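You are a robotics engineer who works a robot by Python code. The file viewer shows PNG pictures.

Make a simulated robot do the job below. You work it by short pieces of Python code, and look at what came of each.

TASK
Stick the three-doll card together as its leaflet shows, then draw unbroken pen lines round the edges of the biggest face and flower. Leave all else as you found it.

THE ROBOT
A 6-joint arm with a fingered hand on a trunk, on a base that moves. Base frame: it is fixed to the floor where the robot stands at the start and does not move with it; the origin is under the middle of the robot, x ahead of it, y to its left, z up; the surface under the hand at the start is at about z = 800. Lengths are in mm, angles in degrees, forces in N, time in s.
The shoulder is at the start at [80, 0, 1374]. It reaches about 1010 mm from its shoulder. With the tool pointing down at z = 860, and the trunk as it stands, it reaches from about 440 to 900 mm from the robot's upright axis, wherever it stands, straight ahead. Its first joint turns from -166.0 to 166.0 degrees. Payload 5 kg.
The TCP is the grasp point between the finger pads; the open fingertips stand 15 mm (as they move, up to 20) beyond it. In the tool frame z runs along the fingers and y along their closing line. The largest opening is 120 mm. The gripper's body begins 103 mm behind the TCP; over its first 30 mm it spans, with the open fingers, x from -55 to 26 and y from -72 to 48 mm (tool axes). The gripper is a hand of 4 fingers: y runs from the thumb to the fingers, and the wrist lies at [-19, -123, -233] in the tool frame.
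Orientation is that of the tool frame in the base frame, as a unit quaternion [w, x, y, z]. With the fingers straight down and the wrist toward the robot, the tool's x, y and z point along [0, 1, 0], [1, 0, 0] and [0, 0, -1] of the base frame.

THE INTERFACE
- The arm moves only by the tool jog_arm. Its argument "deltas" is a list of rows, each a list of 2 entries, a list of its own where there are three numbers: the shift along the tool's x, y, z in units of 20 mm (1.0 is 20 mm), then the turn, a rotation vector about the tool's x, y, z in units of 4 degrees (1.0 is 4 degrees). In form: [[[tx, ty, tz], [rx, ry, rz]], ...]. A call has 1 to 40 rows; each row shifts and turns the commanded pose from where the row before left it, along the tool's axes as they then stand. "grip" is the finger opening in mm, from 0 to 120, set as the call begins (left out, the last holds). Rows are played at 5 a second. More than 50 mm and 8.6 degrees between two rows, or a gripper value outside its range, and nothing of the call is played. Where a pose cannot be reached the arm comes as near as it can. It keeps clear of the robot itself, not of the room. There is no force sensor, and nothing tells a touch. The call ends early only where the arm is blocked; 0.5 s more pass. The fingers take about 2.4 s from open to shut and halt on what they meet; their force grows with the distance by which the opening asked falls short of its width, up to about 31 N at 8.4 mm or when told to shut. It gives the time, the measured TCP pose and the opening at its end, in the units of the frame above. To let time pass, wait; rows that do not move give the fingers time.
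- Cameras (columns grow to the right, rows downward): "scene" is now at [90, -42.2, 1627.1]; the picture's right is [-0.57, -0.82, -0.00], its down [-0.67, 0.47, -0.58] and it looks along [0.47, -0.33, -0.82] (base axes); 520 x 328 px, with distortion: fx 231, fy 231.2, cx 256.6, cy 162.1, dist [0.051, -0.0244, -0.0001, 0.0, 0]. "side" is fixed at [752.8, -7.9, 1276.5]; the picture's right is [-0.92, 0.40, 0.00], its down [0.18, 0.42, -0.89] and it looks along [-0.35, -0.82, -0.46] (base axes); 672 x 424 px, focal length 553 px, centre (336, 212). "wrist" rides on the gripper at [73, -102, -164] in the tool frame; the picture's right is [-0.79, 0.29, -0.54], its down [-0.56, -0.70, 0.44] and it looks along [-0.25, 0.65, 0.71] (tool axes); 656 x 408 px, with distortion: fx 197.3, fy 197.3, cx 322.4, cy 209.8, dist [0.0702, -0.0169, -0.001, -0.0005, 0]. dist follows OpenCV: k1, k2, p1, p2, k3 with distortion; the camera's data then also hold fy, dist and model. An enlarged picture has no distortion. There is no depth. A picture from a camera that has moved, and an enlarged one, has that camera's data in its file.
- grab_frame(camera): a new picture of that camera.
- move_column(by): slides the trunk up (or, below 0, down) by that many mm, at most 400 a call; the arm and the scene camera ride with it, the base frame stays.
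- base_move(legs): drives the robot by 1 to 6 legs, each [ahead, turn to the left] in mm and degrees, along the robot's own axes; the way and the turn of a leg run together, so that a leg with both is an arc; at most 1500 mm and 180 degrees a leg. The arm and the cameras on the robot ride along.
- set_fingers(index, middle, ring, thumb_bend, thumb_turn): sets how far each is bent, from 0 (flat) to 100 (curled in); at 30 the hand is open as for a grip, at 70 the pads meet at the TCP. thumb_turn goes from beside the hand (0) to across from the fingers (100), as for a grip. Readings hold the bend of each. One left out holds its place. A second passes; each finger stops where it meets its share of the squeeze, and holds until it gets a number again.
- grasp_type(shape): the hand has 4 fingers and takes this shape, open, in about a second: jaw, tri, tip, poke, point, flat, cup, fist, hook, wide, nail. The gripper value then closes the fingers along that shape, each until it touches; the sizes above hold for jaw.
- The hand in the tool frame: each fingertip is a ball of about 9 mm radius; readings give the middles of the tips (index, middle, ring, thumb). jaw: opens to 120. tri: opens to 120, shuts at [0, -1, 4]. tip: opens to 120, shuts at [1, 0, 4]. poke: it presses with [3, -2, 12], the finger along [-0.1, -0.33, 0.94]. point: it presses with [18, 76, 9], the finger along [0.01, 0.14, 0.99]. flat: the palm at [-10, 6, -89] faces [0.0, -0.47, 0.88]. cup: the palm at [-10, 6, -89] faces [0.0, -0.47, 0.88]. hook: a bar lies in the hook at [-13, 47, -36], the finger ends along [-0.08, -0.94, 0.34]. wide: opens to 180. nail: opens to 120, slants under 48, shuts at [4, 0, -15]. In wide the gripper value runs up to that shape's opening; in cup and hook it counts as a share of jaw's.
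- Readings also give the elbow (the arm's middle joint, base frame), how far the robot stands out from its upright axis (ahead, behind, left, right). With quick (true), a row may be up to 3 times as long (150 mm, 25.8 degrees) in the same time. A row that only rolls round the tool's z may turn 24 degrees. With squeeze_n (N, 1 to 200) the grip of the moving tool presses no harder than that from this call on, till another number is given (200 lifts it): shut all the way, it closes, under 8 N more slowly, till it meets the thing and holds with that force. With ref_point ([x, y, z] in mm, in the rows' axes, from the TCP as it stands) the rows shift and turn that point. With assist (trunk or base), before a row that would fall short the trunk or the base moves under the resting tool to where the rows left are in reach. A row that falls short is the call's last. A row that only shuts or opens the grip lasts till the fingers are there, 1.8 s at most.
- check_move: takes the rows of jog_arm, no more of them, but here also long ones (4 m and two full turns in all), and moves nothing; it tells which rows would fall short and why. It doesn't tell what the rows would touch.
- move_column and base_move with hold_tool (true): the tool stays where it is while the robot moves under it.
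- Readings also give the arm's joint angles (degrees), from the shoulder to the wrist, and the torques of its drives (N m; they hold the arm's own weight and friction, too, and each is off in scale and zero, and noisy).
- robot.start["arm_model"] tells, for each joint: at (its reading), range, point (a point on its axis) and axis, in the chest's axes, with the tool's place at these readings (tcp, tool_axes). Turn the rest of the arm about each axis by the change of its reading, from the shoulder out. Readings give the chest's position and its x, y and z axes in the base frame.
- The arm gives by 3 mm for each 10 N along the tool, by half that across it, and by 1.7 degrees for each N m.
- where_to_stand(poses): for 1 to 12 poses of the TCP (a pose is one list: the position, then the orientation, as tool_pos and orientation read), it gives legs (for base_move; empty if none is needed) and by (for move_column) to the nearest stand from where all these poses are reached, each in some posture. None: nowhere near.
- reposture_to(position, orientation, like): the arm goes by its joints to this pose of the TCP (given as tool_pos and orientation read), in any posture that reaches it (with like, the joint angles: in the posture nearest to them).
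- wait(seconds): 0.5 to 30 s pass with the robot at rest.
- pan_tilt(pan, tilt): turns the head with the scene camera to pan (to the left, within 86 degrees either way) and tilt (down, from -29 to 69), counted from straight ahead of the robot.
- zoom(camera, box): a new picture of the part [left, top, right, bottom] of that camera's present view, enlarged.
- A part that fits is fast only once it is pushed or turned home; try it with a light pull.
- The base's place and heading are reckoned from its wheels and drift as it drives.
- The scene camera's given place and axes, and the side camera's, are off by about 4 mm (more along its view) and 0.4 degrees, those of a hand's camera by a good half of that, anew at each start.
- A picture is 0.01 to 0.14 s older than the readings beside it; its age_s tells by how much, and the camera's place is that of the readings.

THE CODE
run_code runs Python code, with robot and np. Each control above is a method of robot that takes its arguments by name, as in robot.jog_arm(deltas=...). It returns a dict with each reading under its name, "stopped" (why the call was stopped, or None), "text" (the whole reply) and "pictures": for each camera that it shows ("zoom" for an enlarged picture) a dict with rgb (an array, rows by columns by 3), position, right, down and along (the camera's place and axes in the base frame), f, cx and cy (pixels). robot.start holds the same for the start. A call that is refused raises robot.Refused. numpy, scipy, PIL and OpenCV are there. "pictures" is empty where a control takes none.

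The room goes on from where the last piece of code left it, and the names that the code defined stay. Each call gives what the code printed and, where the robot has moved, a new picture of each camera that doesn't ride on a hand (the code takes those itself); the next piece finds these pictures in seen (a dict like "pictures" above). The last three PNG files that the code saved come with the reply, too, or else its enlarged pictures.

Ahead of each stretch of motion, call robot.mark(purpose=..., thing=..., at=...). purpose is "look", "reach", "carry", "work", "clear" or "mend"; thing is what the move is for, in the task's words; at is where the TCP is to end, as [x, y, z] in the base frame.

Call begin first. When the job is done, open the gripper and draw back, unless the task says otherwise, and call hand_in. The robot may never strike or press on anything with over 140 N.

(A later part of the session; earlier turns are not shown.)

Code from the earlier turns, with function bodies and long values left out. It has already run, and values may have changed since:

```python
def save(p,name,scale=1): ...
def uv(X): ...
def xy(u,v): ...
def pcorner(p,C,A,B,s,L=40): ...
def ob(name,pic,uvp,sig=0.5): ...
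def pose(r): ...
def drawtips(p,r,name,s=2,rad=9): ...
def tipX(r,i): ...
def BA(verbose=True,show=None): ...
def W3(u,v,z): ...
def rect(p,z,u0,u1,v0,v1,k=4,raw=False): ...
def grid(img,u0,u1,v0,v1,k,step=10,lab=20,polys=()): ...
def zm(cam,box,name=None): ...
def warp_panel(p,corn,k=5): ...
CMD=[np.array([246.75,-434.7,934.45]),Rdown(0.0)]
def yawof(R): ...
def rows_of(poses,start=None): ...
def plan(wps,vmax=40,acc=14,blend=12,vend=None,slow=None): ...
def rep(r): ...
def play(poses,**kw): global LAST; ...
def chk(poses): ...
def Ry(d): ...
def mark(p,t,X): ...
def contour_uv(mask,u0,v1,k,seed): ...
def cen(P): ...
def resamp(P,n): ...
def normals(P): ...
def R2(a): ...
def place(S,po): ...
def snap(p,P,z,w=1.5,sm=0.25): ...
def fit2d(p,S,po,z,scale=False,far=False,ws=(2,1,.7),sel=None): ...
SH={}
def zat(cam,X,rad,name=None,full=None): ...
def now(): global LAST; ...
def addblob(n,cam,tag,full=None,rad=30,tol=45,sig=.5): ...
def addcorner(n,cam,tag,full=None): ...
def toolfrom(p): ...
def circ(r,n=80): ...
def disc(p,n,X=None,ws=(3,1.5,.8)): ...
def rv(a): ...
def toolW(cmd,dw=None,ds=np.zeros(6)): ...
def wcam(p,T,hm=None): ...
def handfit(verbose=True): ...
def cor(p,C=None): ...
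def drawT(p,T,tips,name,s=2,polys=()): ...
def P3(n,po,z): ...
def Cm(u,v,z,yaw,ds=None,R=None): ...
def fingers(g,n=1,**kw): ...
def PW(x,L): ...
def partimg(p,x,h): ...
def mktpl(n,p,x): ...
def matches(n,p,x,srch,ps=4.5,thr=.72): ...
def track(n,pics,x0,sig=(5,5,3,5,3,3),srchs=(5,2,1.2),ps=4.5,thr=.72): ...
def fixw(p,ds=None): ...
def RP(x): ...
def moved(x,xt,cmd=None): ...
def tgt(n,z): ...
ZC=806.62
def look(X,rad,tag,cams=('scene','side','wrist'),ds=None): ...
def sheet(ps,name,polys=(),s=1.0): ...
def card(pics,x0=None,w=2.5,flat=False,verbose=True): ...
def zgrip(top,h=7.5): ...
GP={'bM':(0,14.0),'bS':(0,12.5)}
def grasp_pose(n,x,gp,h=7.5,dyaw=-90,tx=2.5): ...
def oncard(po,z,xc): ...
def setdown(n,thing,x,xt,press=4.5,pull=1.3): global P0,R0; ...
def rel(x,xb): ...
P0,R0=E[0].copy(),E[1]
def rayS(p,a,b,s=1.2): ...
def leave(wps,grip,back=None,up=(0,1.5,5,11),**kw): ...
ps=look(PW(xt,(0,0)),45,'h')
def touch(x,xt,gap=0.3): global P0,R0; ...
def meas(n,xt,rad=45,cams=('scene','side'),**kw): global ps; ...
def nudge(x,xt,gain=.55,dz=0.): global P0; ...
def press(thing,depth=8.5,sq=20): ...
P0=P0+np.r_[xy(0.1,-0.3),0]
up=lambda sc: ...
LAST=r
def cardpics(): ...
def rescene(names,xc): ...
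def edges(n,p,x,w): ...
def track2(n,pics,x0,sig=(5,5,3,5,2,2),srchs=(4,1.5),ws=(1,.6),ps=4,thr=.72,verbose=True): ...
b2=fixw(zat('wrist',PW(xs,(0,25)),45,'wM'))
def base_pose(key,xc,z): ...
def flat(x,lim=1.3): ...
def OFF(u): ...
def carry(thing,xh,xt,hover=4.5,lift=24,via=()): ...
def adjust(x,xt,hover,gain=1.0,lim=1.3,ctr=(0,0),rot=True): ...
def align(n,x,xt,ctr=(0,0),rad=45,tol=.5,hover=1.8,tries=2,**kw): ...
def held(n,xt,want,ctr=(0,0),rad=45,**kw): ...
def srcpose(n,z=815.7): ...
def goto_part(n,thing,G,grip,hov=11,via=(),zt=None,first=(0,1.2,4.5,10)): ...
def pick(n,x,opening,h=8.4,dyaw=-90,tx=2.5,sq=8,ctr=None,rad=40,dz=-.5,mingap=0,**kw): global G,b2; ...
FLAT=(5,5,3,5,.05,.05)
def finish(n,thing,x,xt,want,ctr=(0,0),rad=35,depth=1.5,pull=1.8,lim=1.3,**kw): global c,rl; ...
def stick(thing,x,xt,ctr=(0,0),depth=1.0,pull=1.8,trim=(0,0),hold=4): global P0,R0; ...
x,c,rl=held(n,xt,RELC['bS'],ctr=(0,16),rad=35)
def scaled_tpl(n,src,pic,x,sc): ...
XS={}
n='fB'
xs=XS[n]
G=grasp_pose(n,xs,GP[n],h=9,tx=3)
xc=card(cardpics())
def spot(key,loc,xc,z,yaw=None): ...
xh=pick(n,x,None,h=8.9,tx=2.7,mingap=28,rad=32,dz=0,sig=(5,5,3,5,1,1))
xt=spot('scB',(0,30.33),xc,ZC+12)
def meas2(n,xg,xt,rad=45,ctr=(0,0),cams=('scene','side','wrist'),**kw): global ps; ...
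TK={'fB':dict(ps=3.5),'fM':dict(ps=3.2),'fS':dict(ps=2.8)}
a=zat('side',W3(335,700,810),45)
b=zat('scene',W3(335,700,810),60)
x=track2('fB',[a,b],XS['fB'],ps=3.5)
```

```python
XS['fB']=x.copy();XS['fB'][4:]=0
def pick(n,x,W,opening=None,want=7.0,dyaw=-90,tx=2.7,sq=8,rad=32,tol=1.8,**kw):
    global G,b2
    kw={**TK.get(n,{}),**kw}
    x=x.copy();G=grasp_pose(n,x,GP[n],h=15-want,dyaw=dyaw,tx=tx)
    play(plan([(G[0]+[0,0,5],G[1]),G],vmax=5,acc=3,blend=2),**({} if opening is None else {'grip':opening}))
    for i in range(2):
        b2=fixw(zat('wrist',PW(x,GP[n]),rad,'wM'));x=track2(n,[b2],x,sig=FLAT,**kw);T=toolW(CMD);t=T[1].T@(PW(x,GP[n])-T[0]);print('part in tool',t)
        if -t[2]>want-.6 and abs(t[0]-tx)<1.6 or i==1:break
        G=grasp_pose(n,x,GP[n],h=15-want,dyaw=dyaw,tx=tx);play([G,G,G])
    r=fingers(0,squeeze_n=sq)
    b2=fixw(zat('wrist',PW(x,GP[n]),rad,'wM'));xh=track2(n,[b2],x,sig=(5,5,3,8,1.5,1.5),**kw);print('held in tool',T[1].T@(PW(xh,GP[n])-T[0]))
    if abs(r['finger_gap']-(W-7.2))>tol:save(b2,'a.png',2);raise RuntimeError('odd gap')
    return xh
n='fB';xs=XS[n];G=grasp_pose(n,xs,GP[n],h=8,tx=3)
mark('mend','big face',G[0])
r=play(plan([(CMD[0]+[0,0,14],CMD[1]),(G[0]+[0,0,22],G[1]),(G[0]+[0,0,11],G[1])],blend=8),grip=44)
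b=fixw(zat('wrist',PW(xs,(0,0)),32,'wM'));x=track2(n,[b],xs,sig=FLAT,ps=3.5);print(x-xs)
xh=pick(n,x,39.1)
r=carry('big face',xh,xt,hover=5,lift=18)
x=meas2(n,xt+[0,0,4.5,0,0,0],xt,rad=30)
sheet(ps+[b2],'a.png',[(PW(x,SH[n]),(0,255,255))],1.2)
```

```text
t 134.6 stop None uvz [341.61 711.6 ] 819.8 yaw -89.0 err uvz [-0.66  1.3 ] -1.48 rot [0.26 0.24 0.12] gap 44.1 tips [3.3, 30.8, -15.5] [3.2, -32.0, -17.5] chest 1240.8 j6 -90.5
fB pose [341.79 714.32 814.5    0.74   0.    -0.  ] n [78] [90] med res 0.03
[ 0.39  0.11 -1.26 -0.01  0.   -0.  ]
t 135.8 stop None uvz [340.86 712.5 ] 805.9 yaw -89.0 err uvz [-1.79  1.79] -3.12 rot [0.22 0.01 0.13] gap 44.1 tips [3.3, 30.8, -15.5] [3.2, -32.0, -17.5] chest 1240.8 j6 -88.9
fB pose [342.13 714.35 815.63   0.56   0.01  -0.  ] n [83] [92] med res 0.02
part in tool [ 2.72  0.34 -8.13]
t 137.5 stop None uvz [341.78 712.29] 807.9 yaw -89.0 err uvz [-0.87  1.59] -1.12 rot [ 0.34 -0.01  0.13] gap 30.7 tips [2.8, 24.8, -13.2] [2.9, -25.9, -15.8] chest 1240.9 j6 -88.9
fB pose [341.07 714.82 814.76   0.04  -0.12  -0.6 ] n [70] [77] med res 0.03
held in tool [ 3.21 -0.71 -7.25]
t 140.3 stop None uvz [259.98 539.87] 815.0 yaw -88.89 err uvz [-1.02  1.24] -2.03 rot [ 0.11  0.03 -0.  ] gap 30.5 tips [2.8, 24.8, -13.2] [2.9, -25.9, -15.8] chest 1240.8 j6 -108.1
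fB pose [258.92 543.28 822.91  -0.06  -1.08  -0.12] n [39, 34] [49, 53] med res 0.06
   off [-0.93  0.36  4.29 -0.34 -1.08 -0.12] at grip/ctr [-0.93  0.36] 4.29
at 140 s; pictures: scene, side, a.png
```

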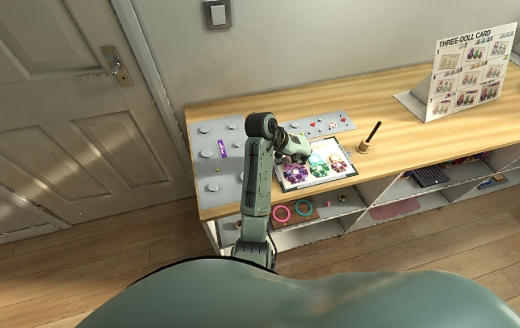

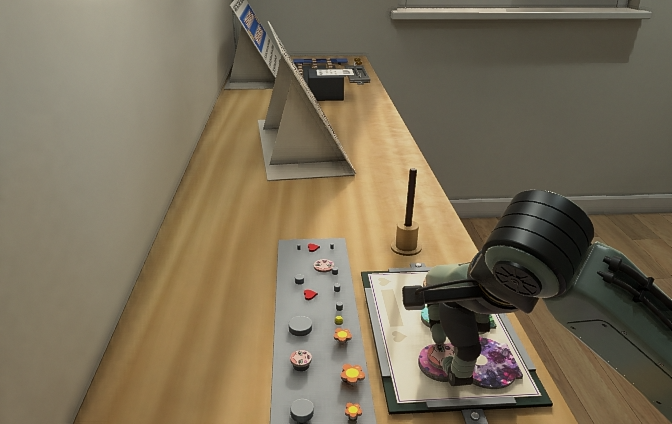

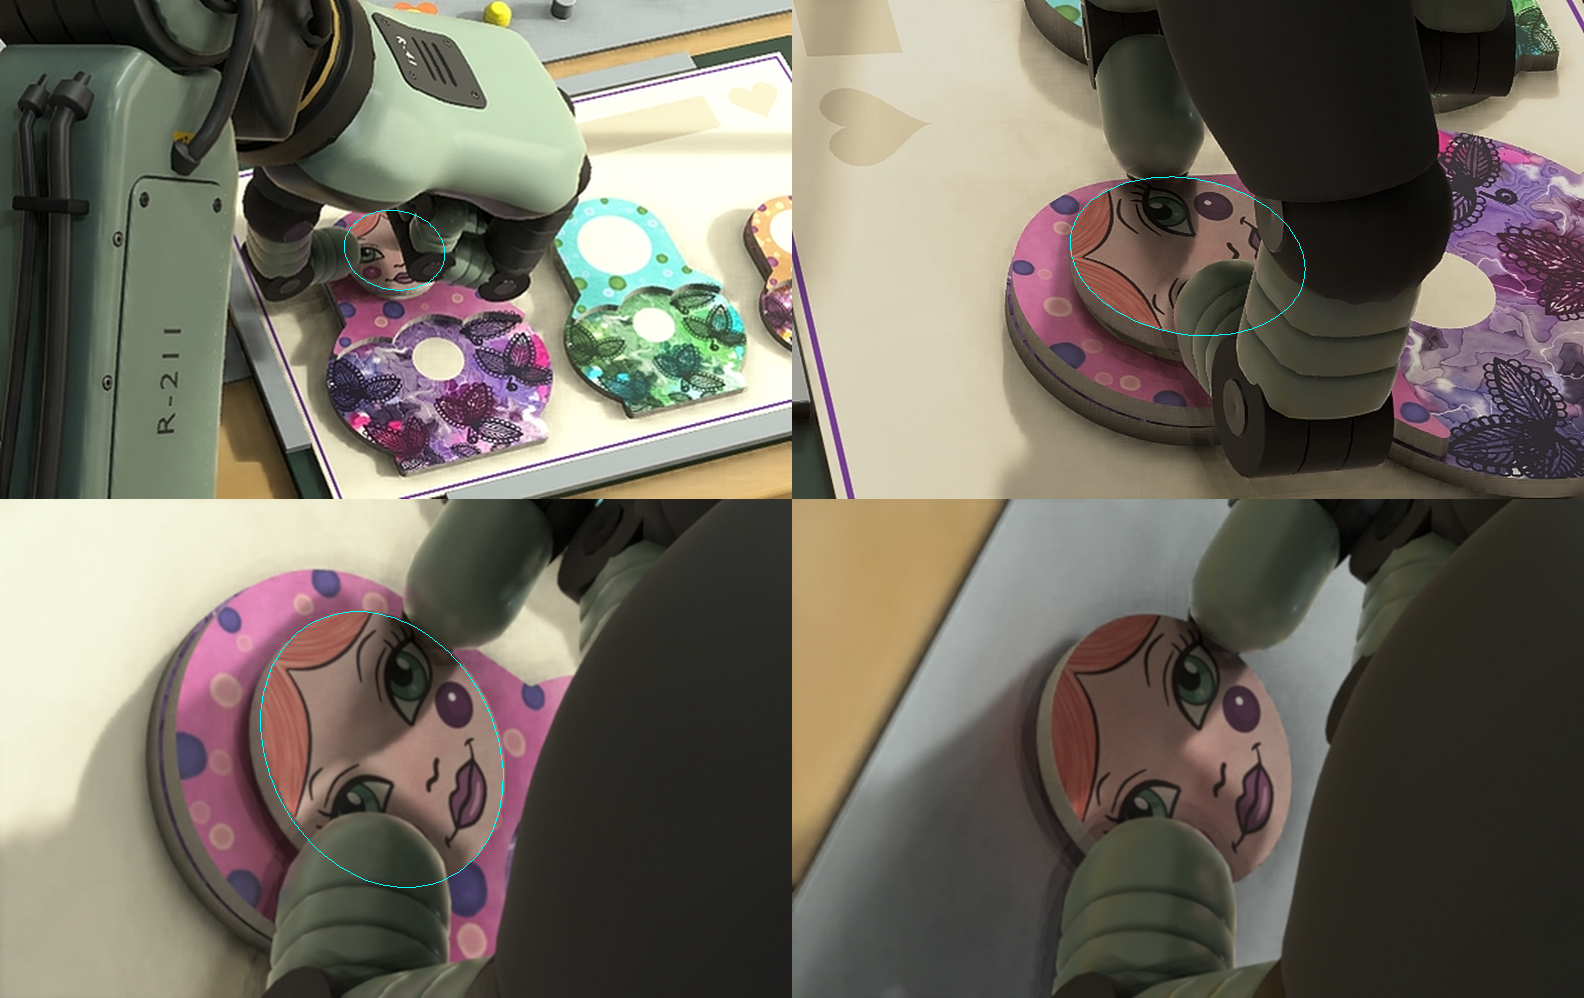

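```python
def finish(n,thing,x,xt,ctr=(0,0),rad=30,depth=1.0,pull=1.7,lim=1.6,ok=.95,**kw):
    global rl,c
    e=PW(x,ctr)-PW(xt,ctr)
    if np.hypot(*e[:2])>.5 or max(abs(x[4]),abs(x[5]))>lim+.3 or abs(x[3]-xt[3])>2 or e[2]>4.6:
        adjust(x,xt,2.0,gain=.85,ctr=ctr,lim=lim)
        x=meas2(n,xt+[0,0,2.0,0,0,0],xt,ctr=ctr,rad=rad,**kw)
        x=align(n,x,xt,ctr=ctr,rad=rad,tol=ok,tries=1,**kw)
    e=uv(PW(x,ctr))-uv(PW(xt,ctr))
    if np.hypot(*e)<ok+.15:
        stick(thing,x,xt,ctr=ctr,depth=depth,pull=pull,trim=-e*.3);x,c,rl=held(n,xt,rel(xt,xc),ctr=ctr,rad=rad,**kw)
    else:print('NOT SET YET')
    sheet(ps,'a.png',[(PW(x,SH[n]),(0,255,255))],1.2);return x
x=finish(n,'big face',x,xt)
```

```text
t 141.2 stop None uvz [261.57 541.38] 814.0 yaw -88.89 err uvz [-0.23  3.05] -0.73 rot [ 0.11  0.03 -0.  ] gap 30.5 tips [2.8, 24.8, -13.2] [2.9, -25.9, -15.8] chest 1240.8 j6 -107.7
fB pose [260.06 543.73 821.16   0.08  -0.86  -0.4 ] n [38, 35] [43, 52] med res 0.06
   off [ 0.21  0.81  2.54 -0.2  -0.86 -0.4 ] at grip/ctr [0.21 0.81] 2.54
t 143.5 stop None uvz [261.69 539.83] 810.6 yaw -88.89 err uvz [-0.05  1.75] -3.3 rot [ 0.22  0.01 -0.  ] gap 30.5 tips [2.8, 24.8, -13.2] [3.1, -25.7, -17.3] chest 1240.8 j6 -107.5
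fB pose [260.16 542.88 818.72   0.21   0.38  -0.5 ] n [38, 37] [40, 54] med res 0.06
   off [ 0.31 -0.03  0.1  -0.07  0.38 -0.5 ] at grip/ctr [ 0.31 -0.03] 0.1
card d [-0.33 -0.11  0.12  0.2  -0.05  0.1 ] n [293, 313] res 0.08
   on card [-72.37  17.04  11.87   0.     0.43  -0.6 ] want [-72.74  17.    12.07  -0.     0.07  -0.02] card lift here 0.23 part lift 0.1
at 144 s; pictures: scene, side, a.png
```

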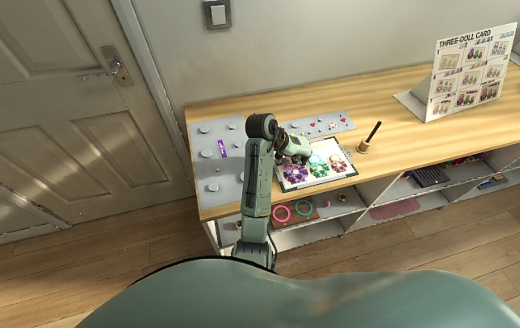

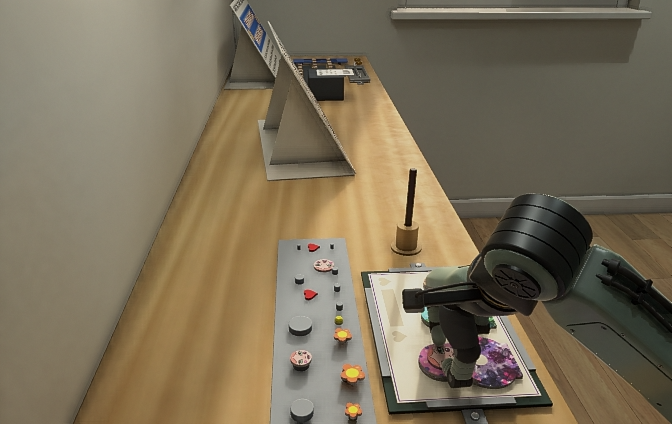

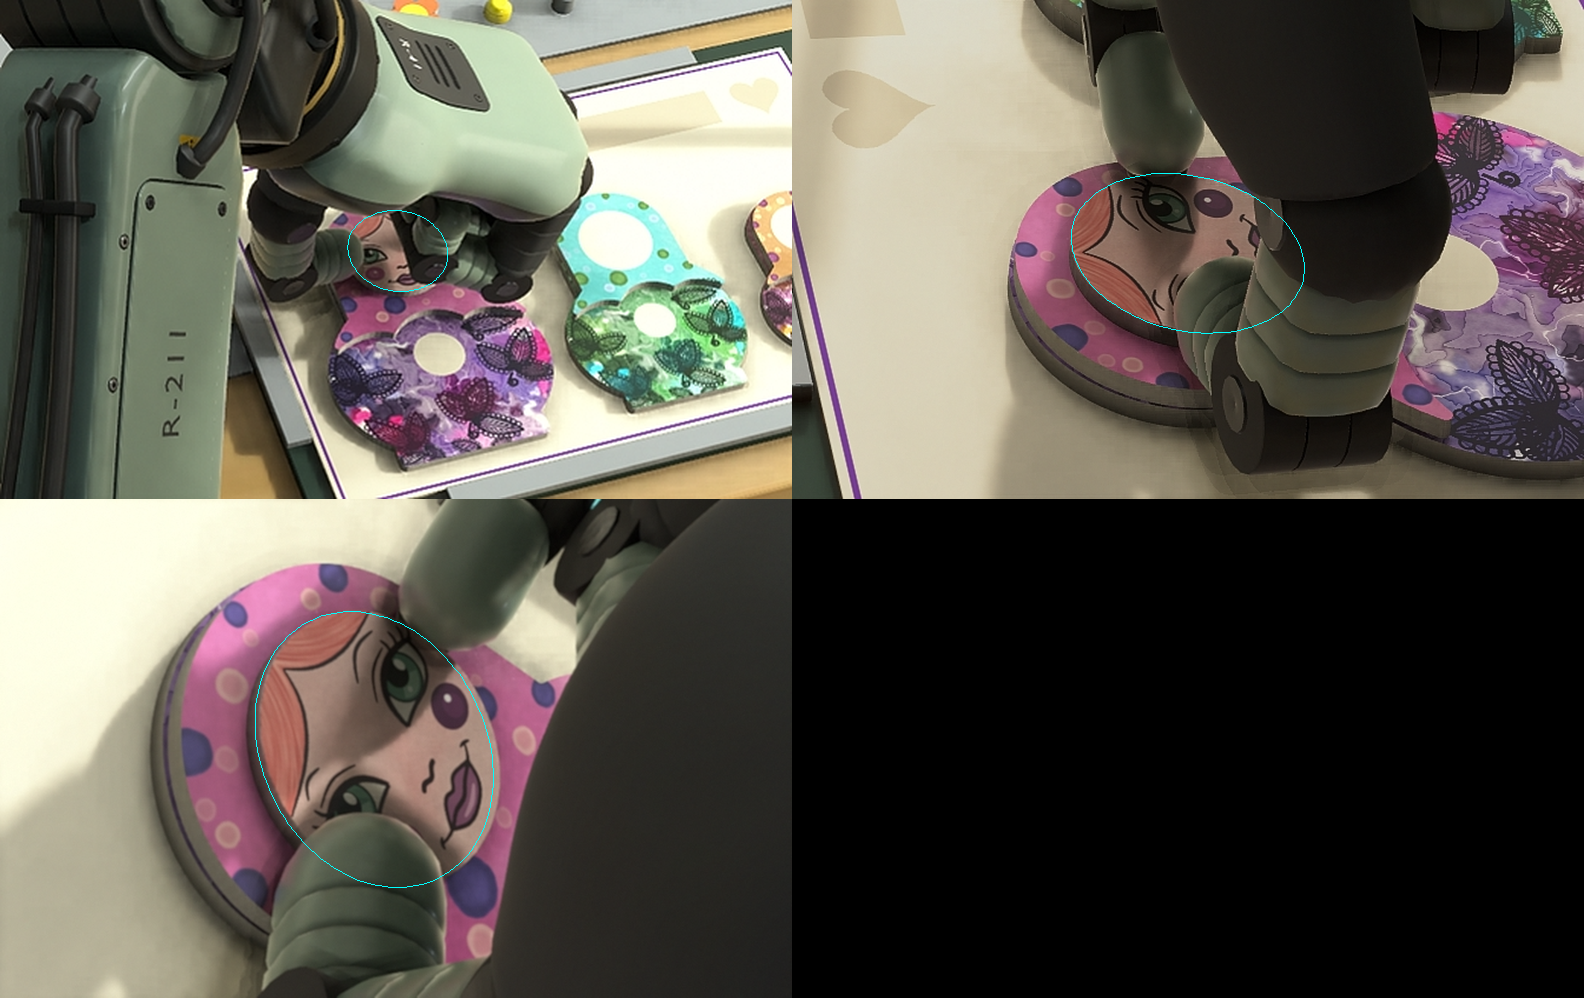

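```python
def more(n,xt,ctr=(0,0),rad=30,d=.8,**kw):
    global rl,c
    E=(CMD[0]+[0,0,d],CMD[1]);play([E,E,E]);x,c,rl=held(n,xt,rel(xt,xc),ctr=ctr,rad=rad,**kw);return x
x=more(n,xt)
```

```text
t 144.2 stop None uvz [260.94 538.62] 812.8 yaw -88.89 err uvz [-0.79  0.54] -1.9 rot [ 0.11  0.03 -0.  ] gap 30.4 tips [2.8, 24.8, -13.2] [3.1, -25.7, -17.3] chest 1240.8 j6 -107.8
fB pose [259.99 541.83 821.07   0.01  -0.27  -0.4 ] n [37, 36] [36, 60] med res 0.07
   off [ 0.14 -1.09  2.45 -0.27 -0.27 -0.4 ] at grip/ctr [ 0.14 -1.09] 2.45
card d [-0.36 -0.07  0.03  0.16 -0.05  0.06] n [294, 315] res 0.08
   on card [-72.52  15.89  14.36  -0.15  -0.22  -0.46] want [-72.74  17.    12.07  -0.     0.07  -0.02] card lift here 0.09 part lift 2.45
at 144 s; pictures: scene, side, 581_zoom.png, 582_zoom.png, 584_zoom.png
```

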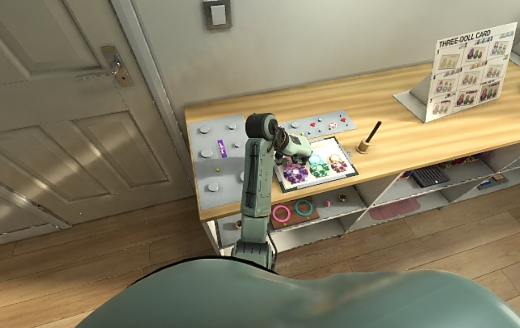

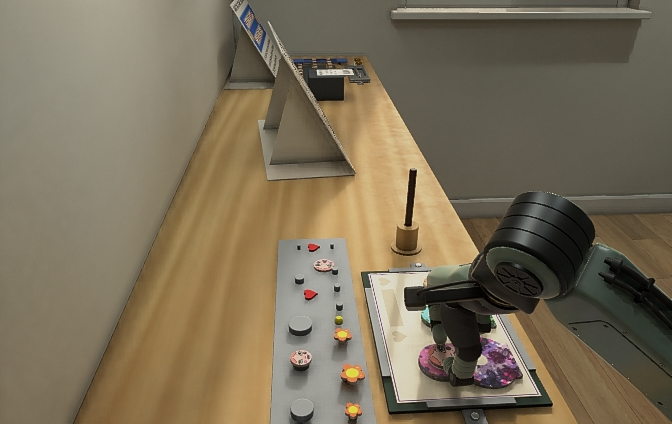

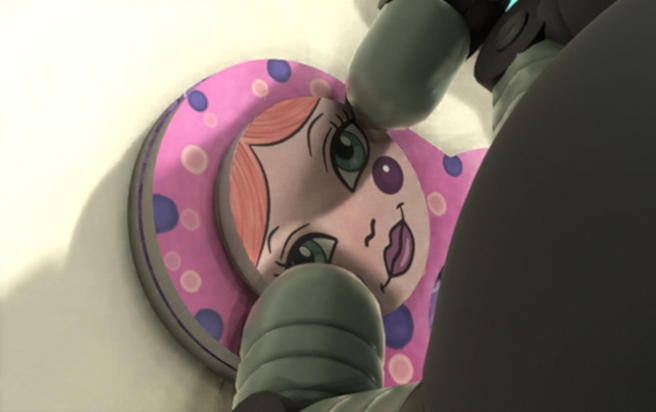

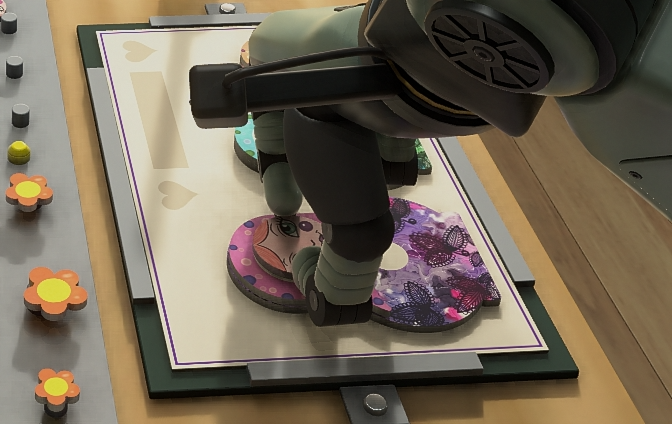

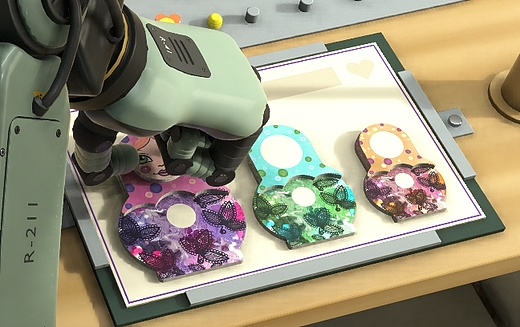

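```python
mark('mend','big face',P0)
xc=c.copy();xc[2]=ZC;xc[4:]=0
xt=spot('scB',(0,30.33),xc,ZC+12);xt[:2]=xt[:2]*.7+.3*spot('bB',(0,30.33),xc,0)[:2]
B_=P0+np.r_[xy(-.3,.1),0]
r=play([(B_+[0,0,d],R0) for d in(4.5,6,4.5,2.5,1.6,1.6)])
x=meas2(n,xt+[0,0,2,0,0,0],xt,rad=30)
```

```text
t 145.5 stop None uvz [260.1 539.8] 812.3 yaw -88.89 err uvz [-1.33  1.63] -1.5 rot [ 0.11  0.03 -0.  ] gap 30.4 tips [2.8, 24.8, -13.2] [3.1, -25.7, -17.3] chest 1240.8 j6 -107.6
fB pose [259.46 543.   819.92  -0.11  -0.8    0.13] n [38, 34] [41, 57] med res 0.05
   off [-0.3   0.06  1.3  -0.27 -0.8   0.13] at grip/ctr [-0.3   0.06] 1.3
at 146 s; pictures: scene, side, 588_zoom.png, 590_zoom.png, 592_zoom.png
```

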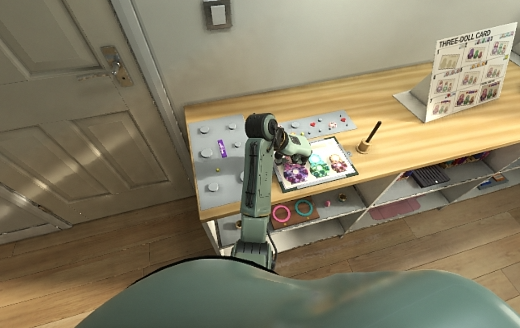

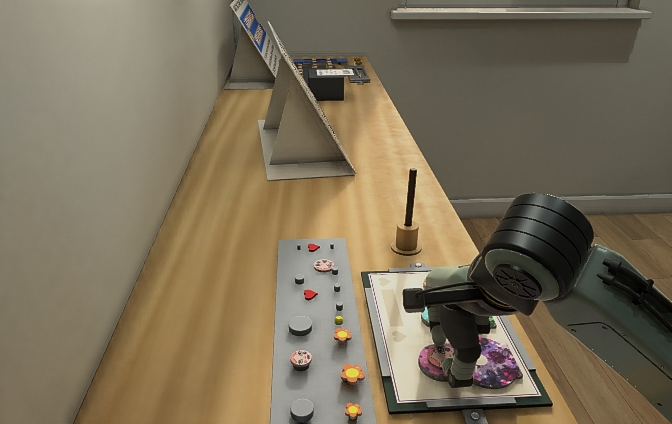

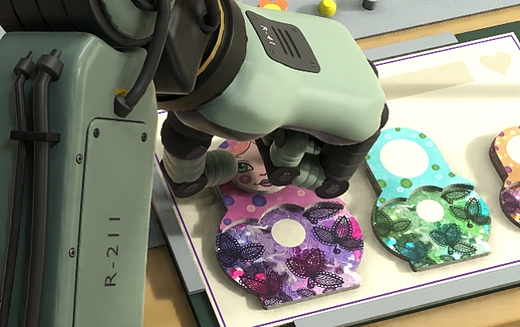

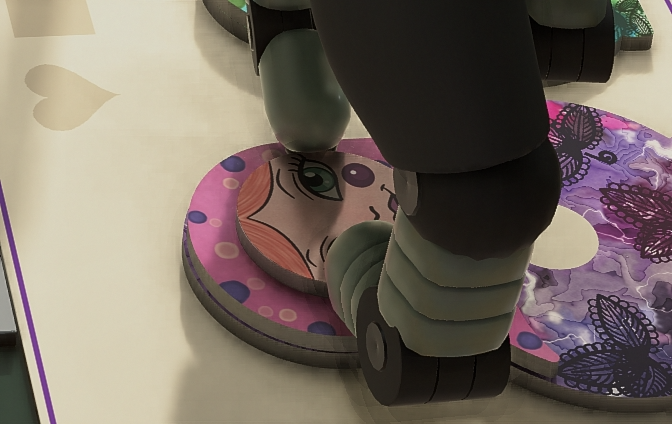

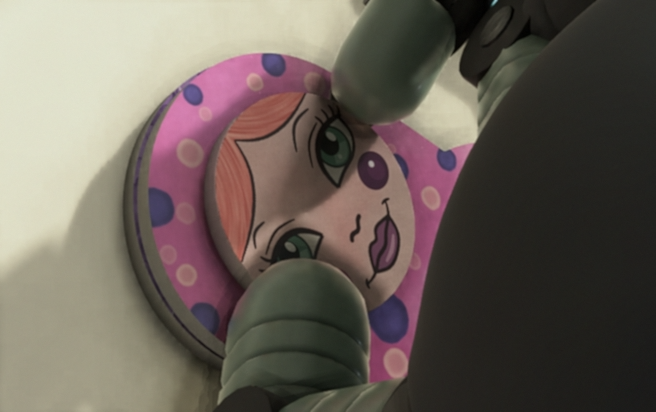

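```python
def lay(thing,x,xt,opening,ctr=(0,0),depth=.8,trim=(0,0),rise=6.5):
    """set the part down, open the pinch and rise just over it"""
    global P0,R0
    gap=(PW(x,ctr)-PW(xt,ctr))[2];P0=CMD[0]-[0,0,gap]+np.r_[xy(*trim),0];R0=CMD[1]
    zs=([gap*.55] if gap>1.8 else [])+[0.2,-depth,-depth,-depth]
    play([(P0+[0,0,d],R0) for d in zs])
    play([(P0+[0,0,d],R0) for d in(-depth,0.3,3,rise)],grip=opening)
def toppress(thing,deep,gap=10,depth=5.5,shift=(0,0),wait=1):
    """deep: how far the nails were under the top when the part was laid (top - tcp - 4.7)"""
    Pc=P0+[0,0,deep]+np.r_[xy(*shift),0];mark('work',thing,Pc)
    pl=[(CMD[0]+(Pc+[0,0,3.5]-CMD[0])*(i+1)/wait,R0) for i in range(wait)]+[(Pc+[0,0,d],R0) for d in(2.5,.5,-1.5,-depth*.7,-depth,-depth,-depth)]
    r=play(pl,grip=gap);print('torque',r['joint torques']);return Pc
print(LAST['joint torques'])
lay('big face',x,xt,37,trim=(.2,0))
x=meas2(n,xt,xt,rad=30,cams=('scene','side'))
Pc=toppress('big face',2.55,wait=3)
x=meas2(n,xt,xt,rad=30);c=card(cardpics());print(rel(x,c),rel(xt,xc))
sheet(ps,'a.png',[(PW(x,SH[n]),(0,255,255))],1.2)
```

```text
[0.41, 24.16, -0.11, 9.15, -1.19, 0.62, -0.01]
t 146.4 stop None uvz [260.82 538.68] 810.9 yaw -88.89 err uvz [-0.82  0.5 ] -0.79 rot [ 0.11  0.03 -0.  ] gap 30.5 tips [2.8, 24.8, -13.2] [3.1, -25.7, -17.3] chest 1240.9 j6 -107.4
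t 148.3 stop None uvz [260.18 538.67] 818.4 yaw -88.89 err uvz [-1.45  0.49] -0.59 rot [ 0.11  0.03 -0.  ] gap 36.5 tips [3.7, 27.9, -13.6] [3.1, -28.9, -16.9] chest 1240.8 j6 -108.3
fB pose [260.2  541.85 818.62   0.03   0.16  -0.27] n [50, 44] [54, 68] med res 0.04
   off [ 0.44 -1.09 -0.   -0.14  0.16 -0.27] at grip/ctr [ 0.44 -1.09] -0.0
t 152.0 stop None uvz [262.3 541.1] 812.6 yaw -88.89 err uvz [0.66 2.92] 3.06 rot [-0.15 -0.16 -0.  ] gap 10.1 tips [4.6, 14.4, -15.6] [3.1, -14.5, -16.4] chest 1240.9 j6 -107.1
torque [0.06, 18.79, -0.78, 6.78, -0.03, 0.02, -0.27]
fB pose [260.16 542.15 818.42   0.15   0.44   0.6 ] n [16, 8] [32, 44] med res 0.08
   off [ 0.4  -0.79 -0.2  -0.01  0.44  0.6 ] at grip/ctr [ 0.4  -0.79] -0.2
card d [-0.65  0.08  0.13  0.16 -0.06  0.04] n [293, 314] res 0.1
[-72.05  16.06  11.63  -0.01   0.49   0.56] [-72.74  17.02  12.     0.     0.     0.  ]
at 152 s; pictures: scene, side, a.png
```

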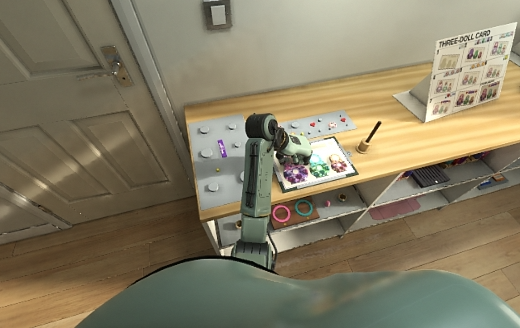

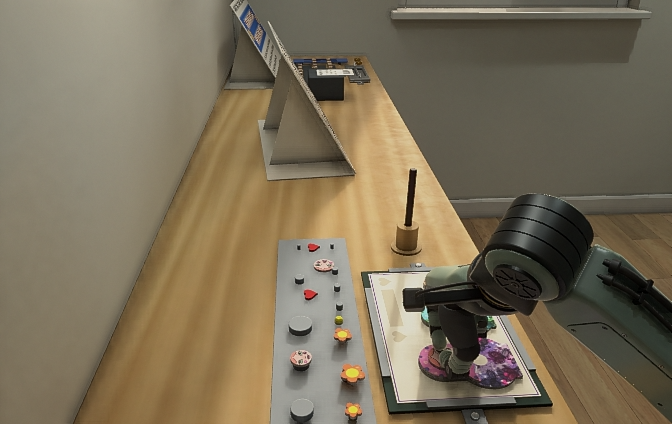

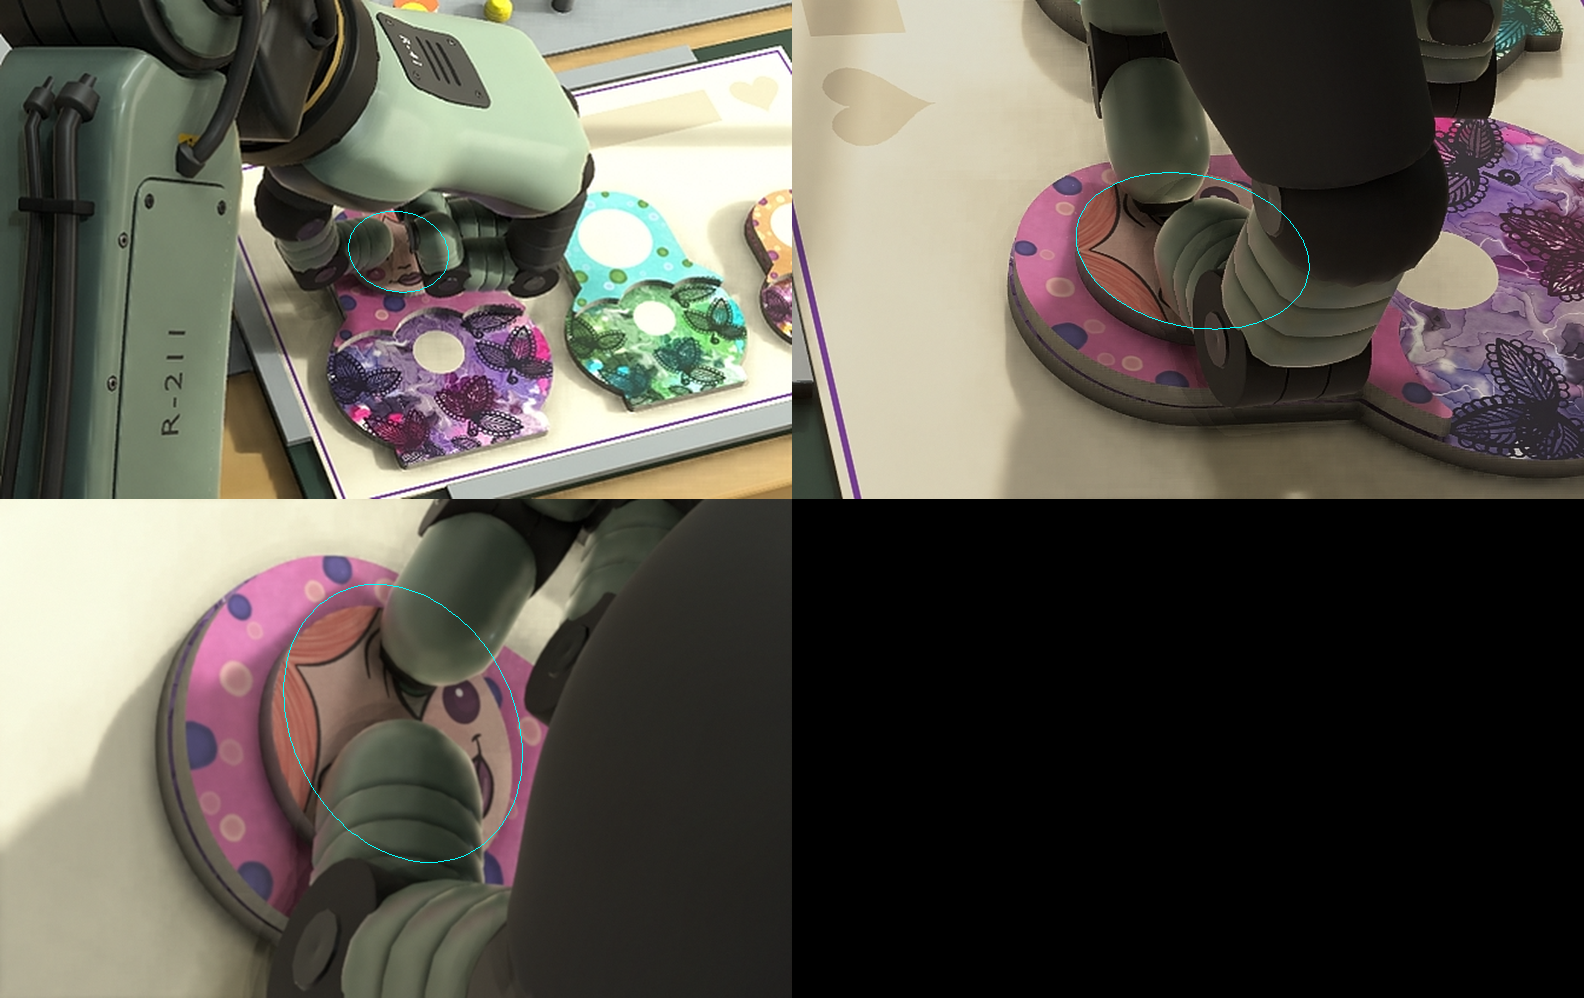

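```python
def recheck(n,thing,xt,opening,sq=4,pull=2.6,ctr=(0,0),rad=30,**kw):
    global rl,c
    mark('work',thing,P0)
    play([(Pc+[0,0,d],R0) for d in(-2.5,1,3.5)])
    play([(Pc+[0,0,4],R0)]*max(1,int((opening-LAST['finger_gap'])/10)-1)+[(P0+[0,0,d],R0) for d in(5.5,3,1,0,0)],grip=opening)
    fingers(0,squeeze_n=sq)
    x=meas2(n,xt,xt,rad=rad,ctr=ctr,cams=('scene','side'),**kw);c=card(cardpics());print('   before',rel(x,c))
    play([(P0+[0,0,d],R0) for d in(pull*.3,pull*.6,pull*.85,pull,pull)])
    x,c,rl=held(n,xt,rel(xt,xc),ctr=ctr,rad=rad,**kw);return x
x=recheck(n,'big face',xt,39)
sheet(ps,'a.png',[(PW(x,SH[n]),(0,255,255))],1.2)
```

```text
t 153.1 stop None uvz [261.44 539.32] 817.4 yaw -89.0 err uvz [-0.19  1.14] -1.14 rot [-0.    0.05 -0.11] gap 10.4 tips [5.9, 15.6, -13.5] [3.0, -15.7, -15.5] chest 1240.8 j6 -108.3
t 155.1 stop None uvz [261.72 539.42] 811.3 yaw -89.0 err uvz [0.09 1.24] -1.19 rot [-0.    0.05 -0.11] gap 39.8 tips [3.0, 28.3, -15.1] [3.4, -28.9, -16.7] chest 1240.8 j6 -107.4
t 156.2 stop None uvz [261.85 539.36] 811.7 yaw -89.0 err uvz [0.22 1.18] -0.79 rot [-0.    0.05 -0.11] gap 31.6 tips [3.4, 24.5, -14.8] [2.7, -26.9, -15.9] chest 1240.8 j6 -107.4
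fB pose [260.09 541.89 818.64  -0.     0.28  -0.45] n [42, 36] [37, 62] med res 0.05
   off [ 0.33 -1.05  0.02 -0.16  0.28 -0.45] at grip/ctr [ 0.33 -1.05] 0.02
card d [-0.66  0.03  0.12  0.15 -0.03  0.06] n [290, 311] res 0.08
   before [-72.13  15.84  11.83  -0.15   0.32  -0.51]
t 157.4 stop None uvz [261.31 539.38] 813.2 yaw -89.0 err uvz [-0.32  1.2 ] -1.89 rot [-0.    0.05 -0.11] gap 30.8 tips [2.8, 25.0, -13.4] [3.2, -25.8, -16.1] chest 1240.8 j6 -107.8
fB pose [260.03 541.96 820.5   -0.29   0.19  -0.37] n [36, 34] [41, 59] med res 0.08
   off [ 0.27 -0.98  1.88 -0.45  0.19 -0.37] at grip/ctr [ 0.27 -0.98] 1.88
card d [-0.53 -0.1   0.03 -0.   -0.03  0.05] n [296, 315] res 0.07
   on card [-72.36  15.85  13.79  -0.29   0.23  -0.42] want [-72.74  17.02  12.     0.     0.     0.  ] card lift here 0.09 part lift 1.88
at 157 s; pictures: scene, side, a.png
```

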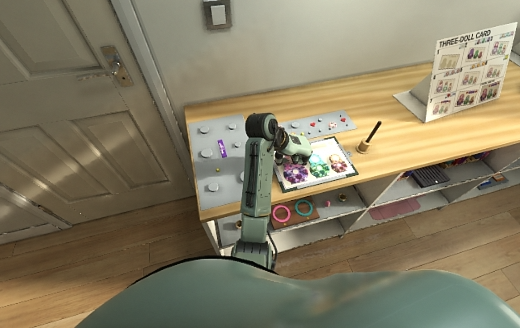

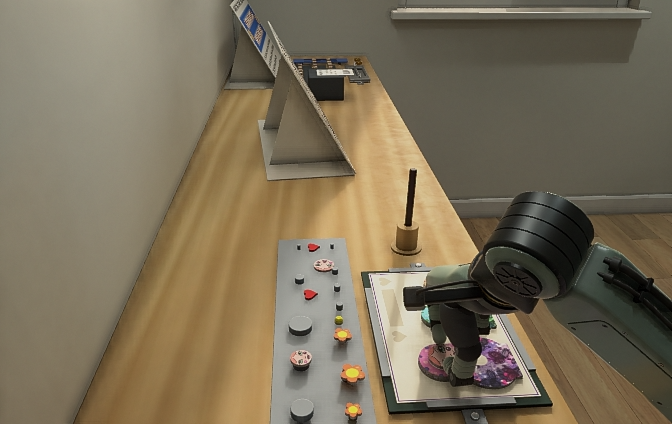

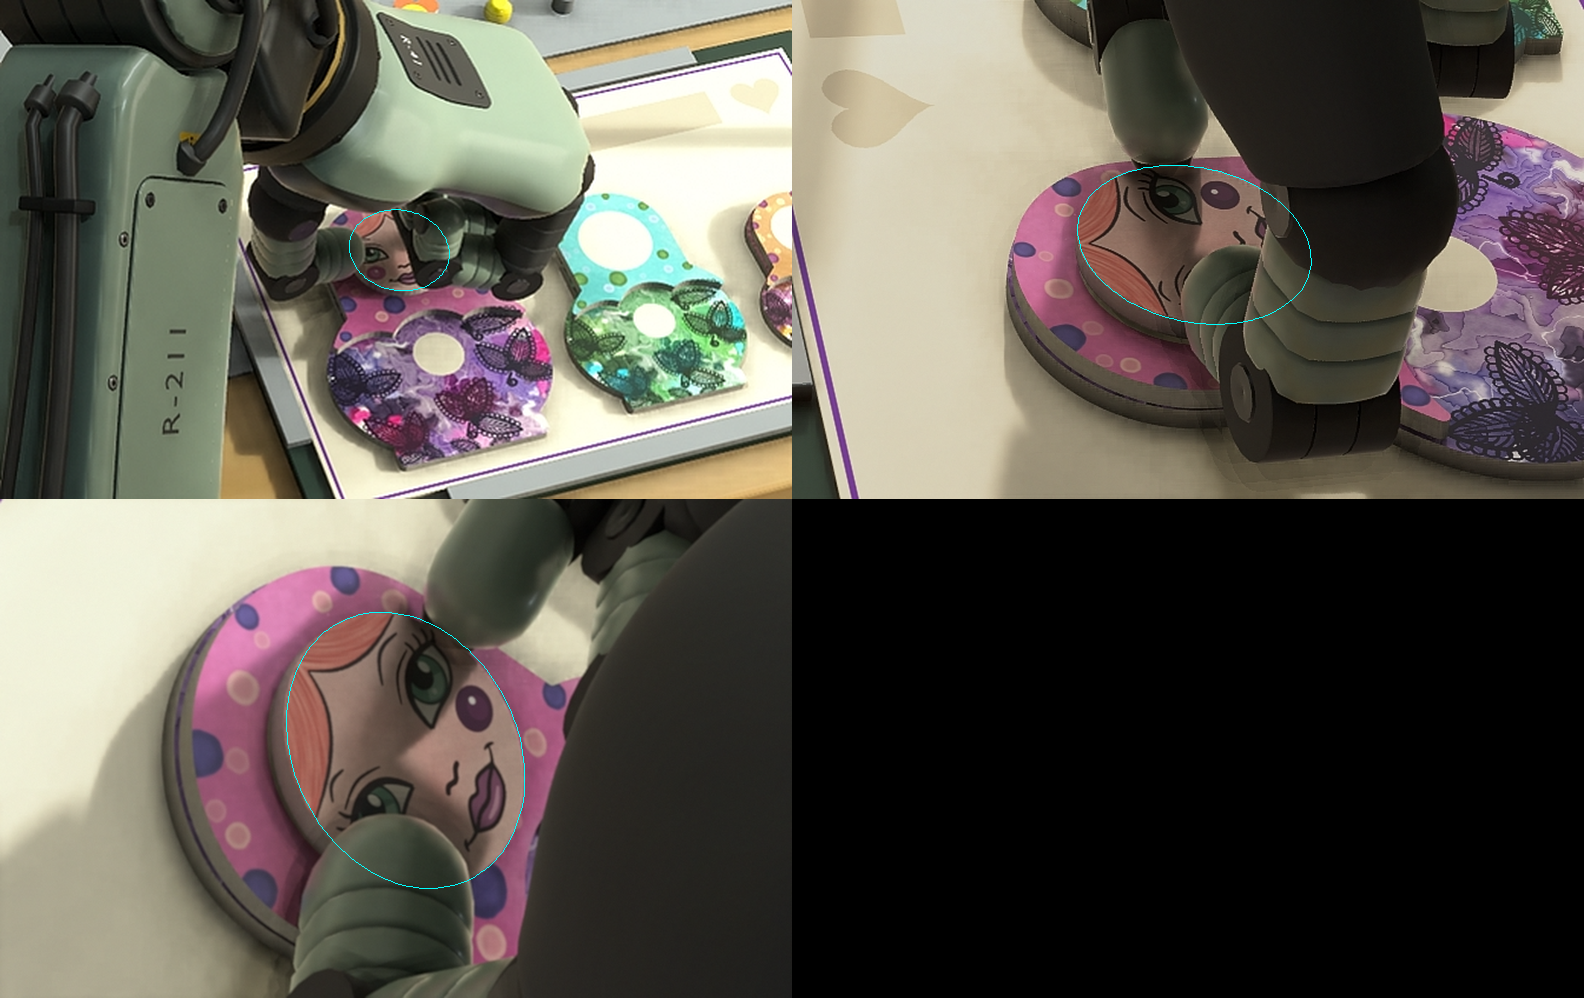

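```python
mark('mend','big face',P0)
xc=c.copy();xc[2]=ZC;xc[4:]=0
xt=spot('scB',(0,30.33),xc,ZC+12);xt[:2]=xt[:2]*.7+.3*spot('bB',(0,30.33),xc,0)[:2]
e=x-xt;B_=CMD[0]-[0,0,e[2]+.5]+np.r_[xy(-e[0],-e[1]),0]
r=play([(B_+[0,0,d],R0) for d in(5,7.5,6,3.5,2,2)],grip=0,squeeze_n=8)
x=meas2(n,xt+[0,0,2,0,0,0],xt,rad=30)
```

```text
t 158.8 stop None uvz [259.86 541.1 ] 814.3 yaw -89.0 err uvz [-1.38  1.76] -0.42 rot [-0.    0.05 -0.11] gap 30.6 tips [2.8, 25.0, -13.4] [3.2, -25.8, -16.1] chest 1240.8 j6 -107.8
fB pose [258.58 543.81 820.56  -0.03   0.14  -1.06] n [39, 36] [48, 59] med res 0.05
   off [-1.06  0.69  1.94 -0.03  0.14 -1.06] at grip/ctr [-1.06  0.69] 1.94
at 159 s; pictures: scene, side, 634_zoom.png, 636_zoom.png, 638_zoom.png
```

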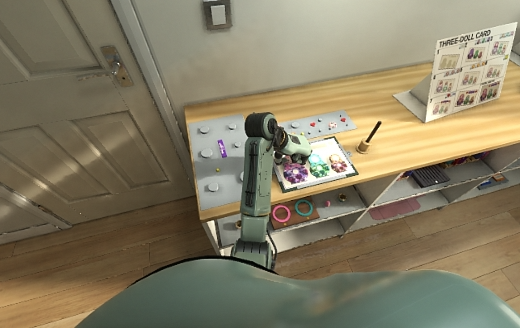

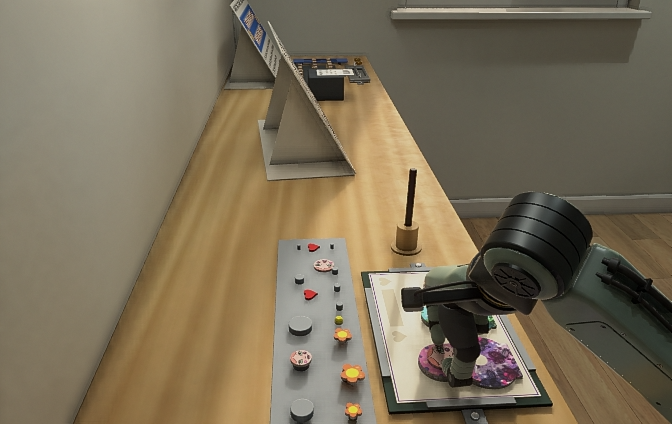

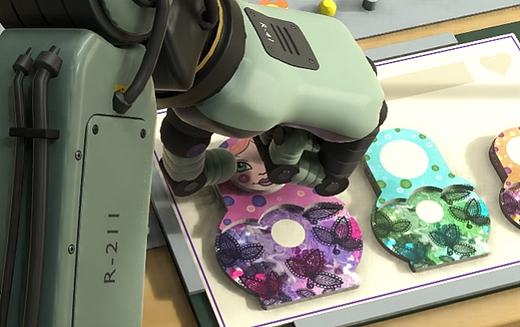

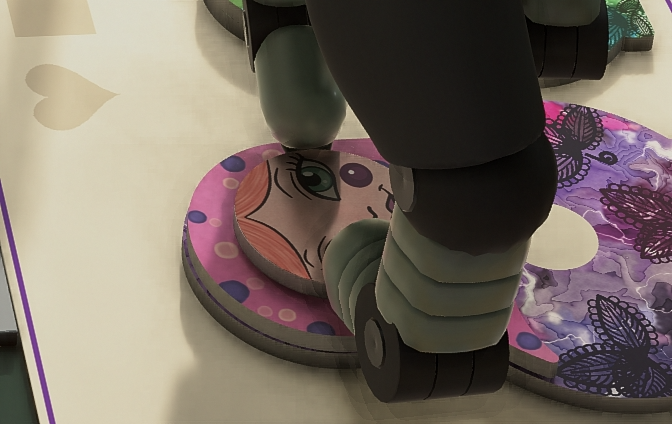

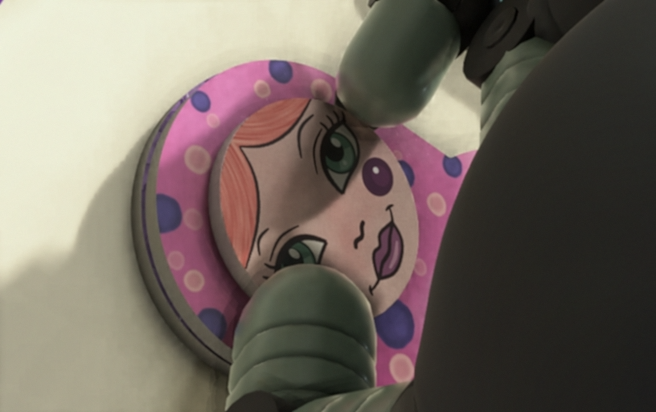

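```python
E=(CMD[0]+np.r_[xy(.35,-.1),-1.1],CMD[1]);play([E,E,E]);x=meas2(n,xt+[0,0,1,0,0,0],xt,rad=30,cams=('scene','side'))
def seat(thing,x,xt,ctr=(0,0),depth=1.2,trim=(0,0)):
    global P0,R0
    gap=(PW(x,ctr)-PW(xt,ctr))[2];P0=CMD[0]-[0,0,gap]+np.r_[xy(*trim),0];R0=CMD[1];mark('work',thing,P0)
    return play([(P0+[0,0,d],R0) for d in([gap*.55] if gap>1.8 else [])+[0.1,-depth*.7,-depth,-depth,-depth]])
def lightpull(pull=2.6,sq=1):
    return play([(P0+[0,0,d],R0) for d in(-.5,0,0.3,pull*.4,pull*.7,pull,pull)],grip=0,squeeze_n=sq)
e=(x-xt)[:2]
if np.hypot(*e)<1.3:
    seat('big face',x,xt,trim=-.25*e);x=meas2(n,xt,xt,rad=30,cams=('scene','side'));c=card(cardpics());print(rel(x,c))
    lightpull();x,c,rl=held(n,xt,rel(xt,xc),rad=30)
    sheet(ps,'a.png',[(PW(x,SH[n]),(0,255,255))],1.2)
```

```text
t 159.5 stop None uvz [260.09 541.07] 812.2 yaw -89.0 err uvz [-1.51  1.83] -1.42 rot [-0.    0.05 -0.11] gap 30.6 tips [2.8, 25.0, -13.4] [3.2, -25.8, -16.1] chest 1240.8 j6 -107.6
fB pose [258.77 543.91 819.28  -0.08   0.07  -0.76] n [38, 37] [50, 57] med res 0.04
   off [-0.87  0.79  0.66 -0.08  0.07 -0.76] at grip/ctr [-0.87  0.79] 0.66
t 160.6 stop None uvz [261.49 540.39] 812.8 yaw -89.0 err uvz [-0.32  1.36] 1.04 rot [-0.    0.05 -0.11] gap 31.0 tips [2.8, 25.0, -13.4] [3.2, -25.8, -16.1] chest 1240.8 j6 -107.5
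fB pose [259.6  543.23 818.6   -0.36  -0.09  -0.17] n [40, 37] [48, 56] med res 0.04
   off [-0.03  0.11 -0.02 -0.36 -0.09 -0.17] at grip/ctr [-0.03  0.11] -0.02
card d [-0.23 -0.39  0.03  0.02 -0.05  0.05] n [291, 312] res 0.08
[-73.08  17.43  11.9   -0.38  -0.04  -0.21]
t 162.2 stop None uvz [260.07 539.9 ] 812.8 yaw -89.0 err uvz [-1.74  0.86] -2.76 rot [-0.    0.05 -0.11] gap 30.4 tips [3.1, 23.7, -14.7] [2.5, -26.6, -15.8] chest 1240.8 j6 -107.7
fB pose [259.59 543.35 819.71  -0.4    0.31  -0.11] n [46, 35] [41, 61] med res 0.05
   off [-0.04  0.24  1.09 -0.4   0.31 -0.11] at grip/ctr [-0.04  0.24] 1.09
card d [-0.32 -0.35  0.74 -0.08 -0.05  0.38] n [289, 312] res 0.07
   on card [-73.09  17.39  11.89  -0.32   0.37  -0.48] want [-72.74  17.02  12.     0.     0.     0.  ] card lift here 1.2 part lift 1.09
at 162 s; pictures: scene, side, a.png
```

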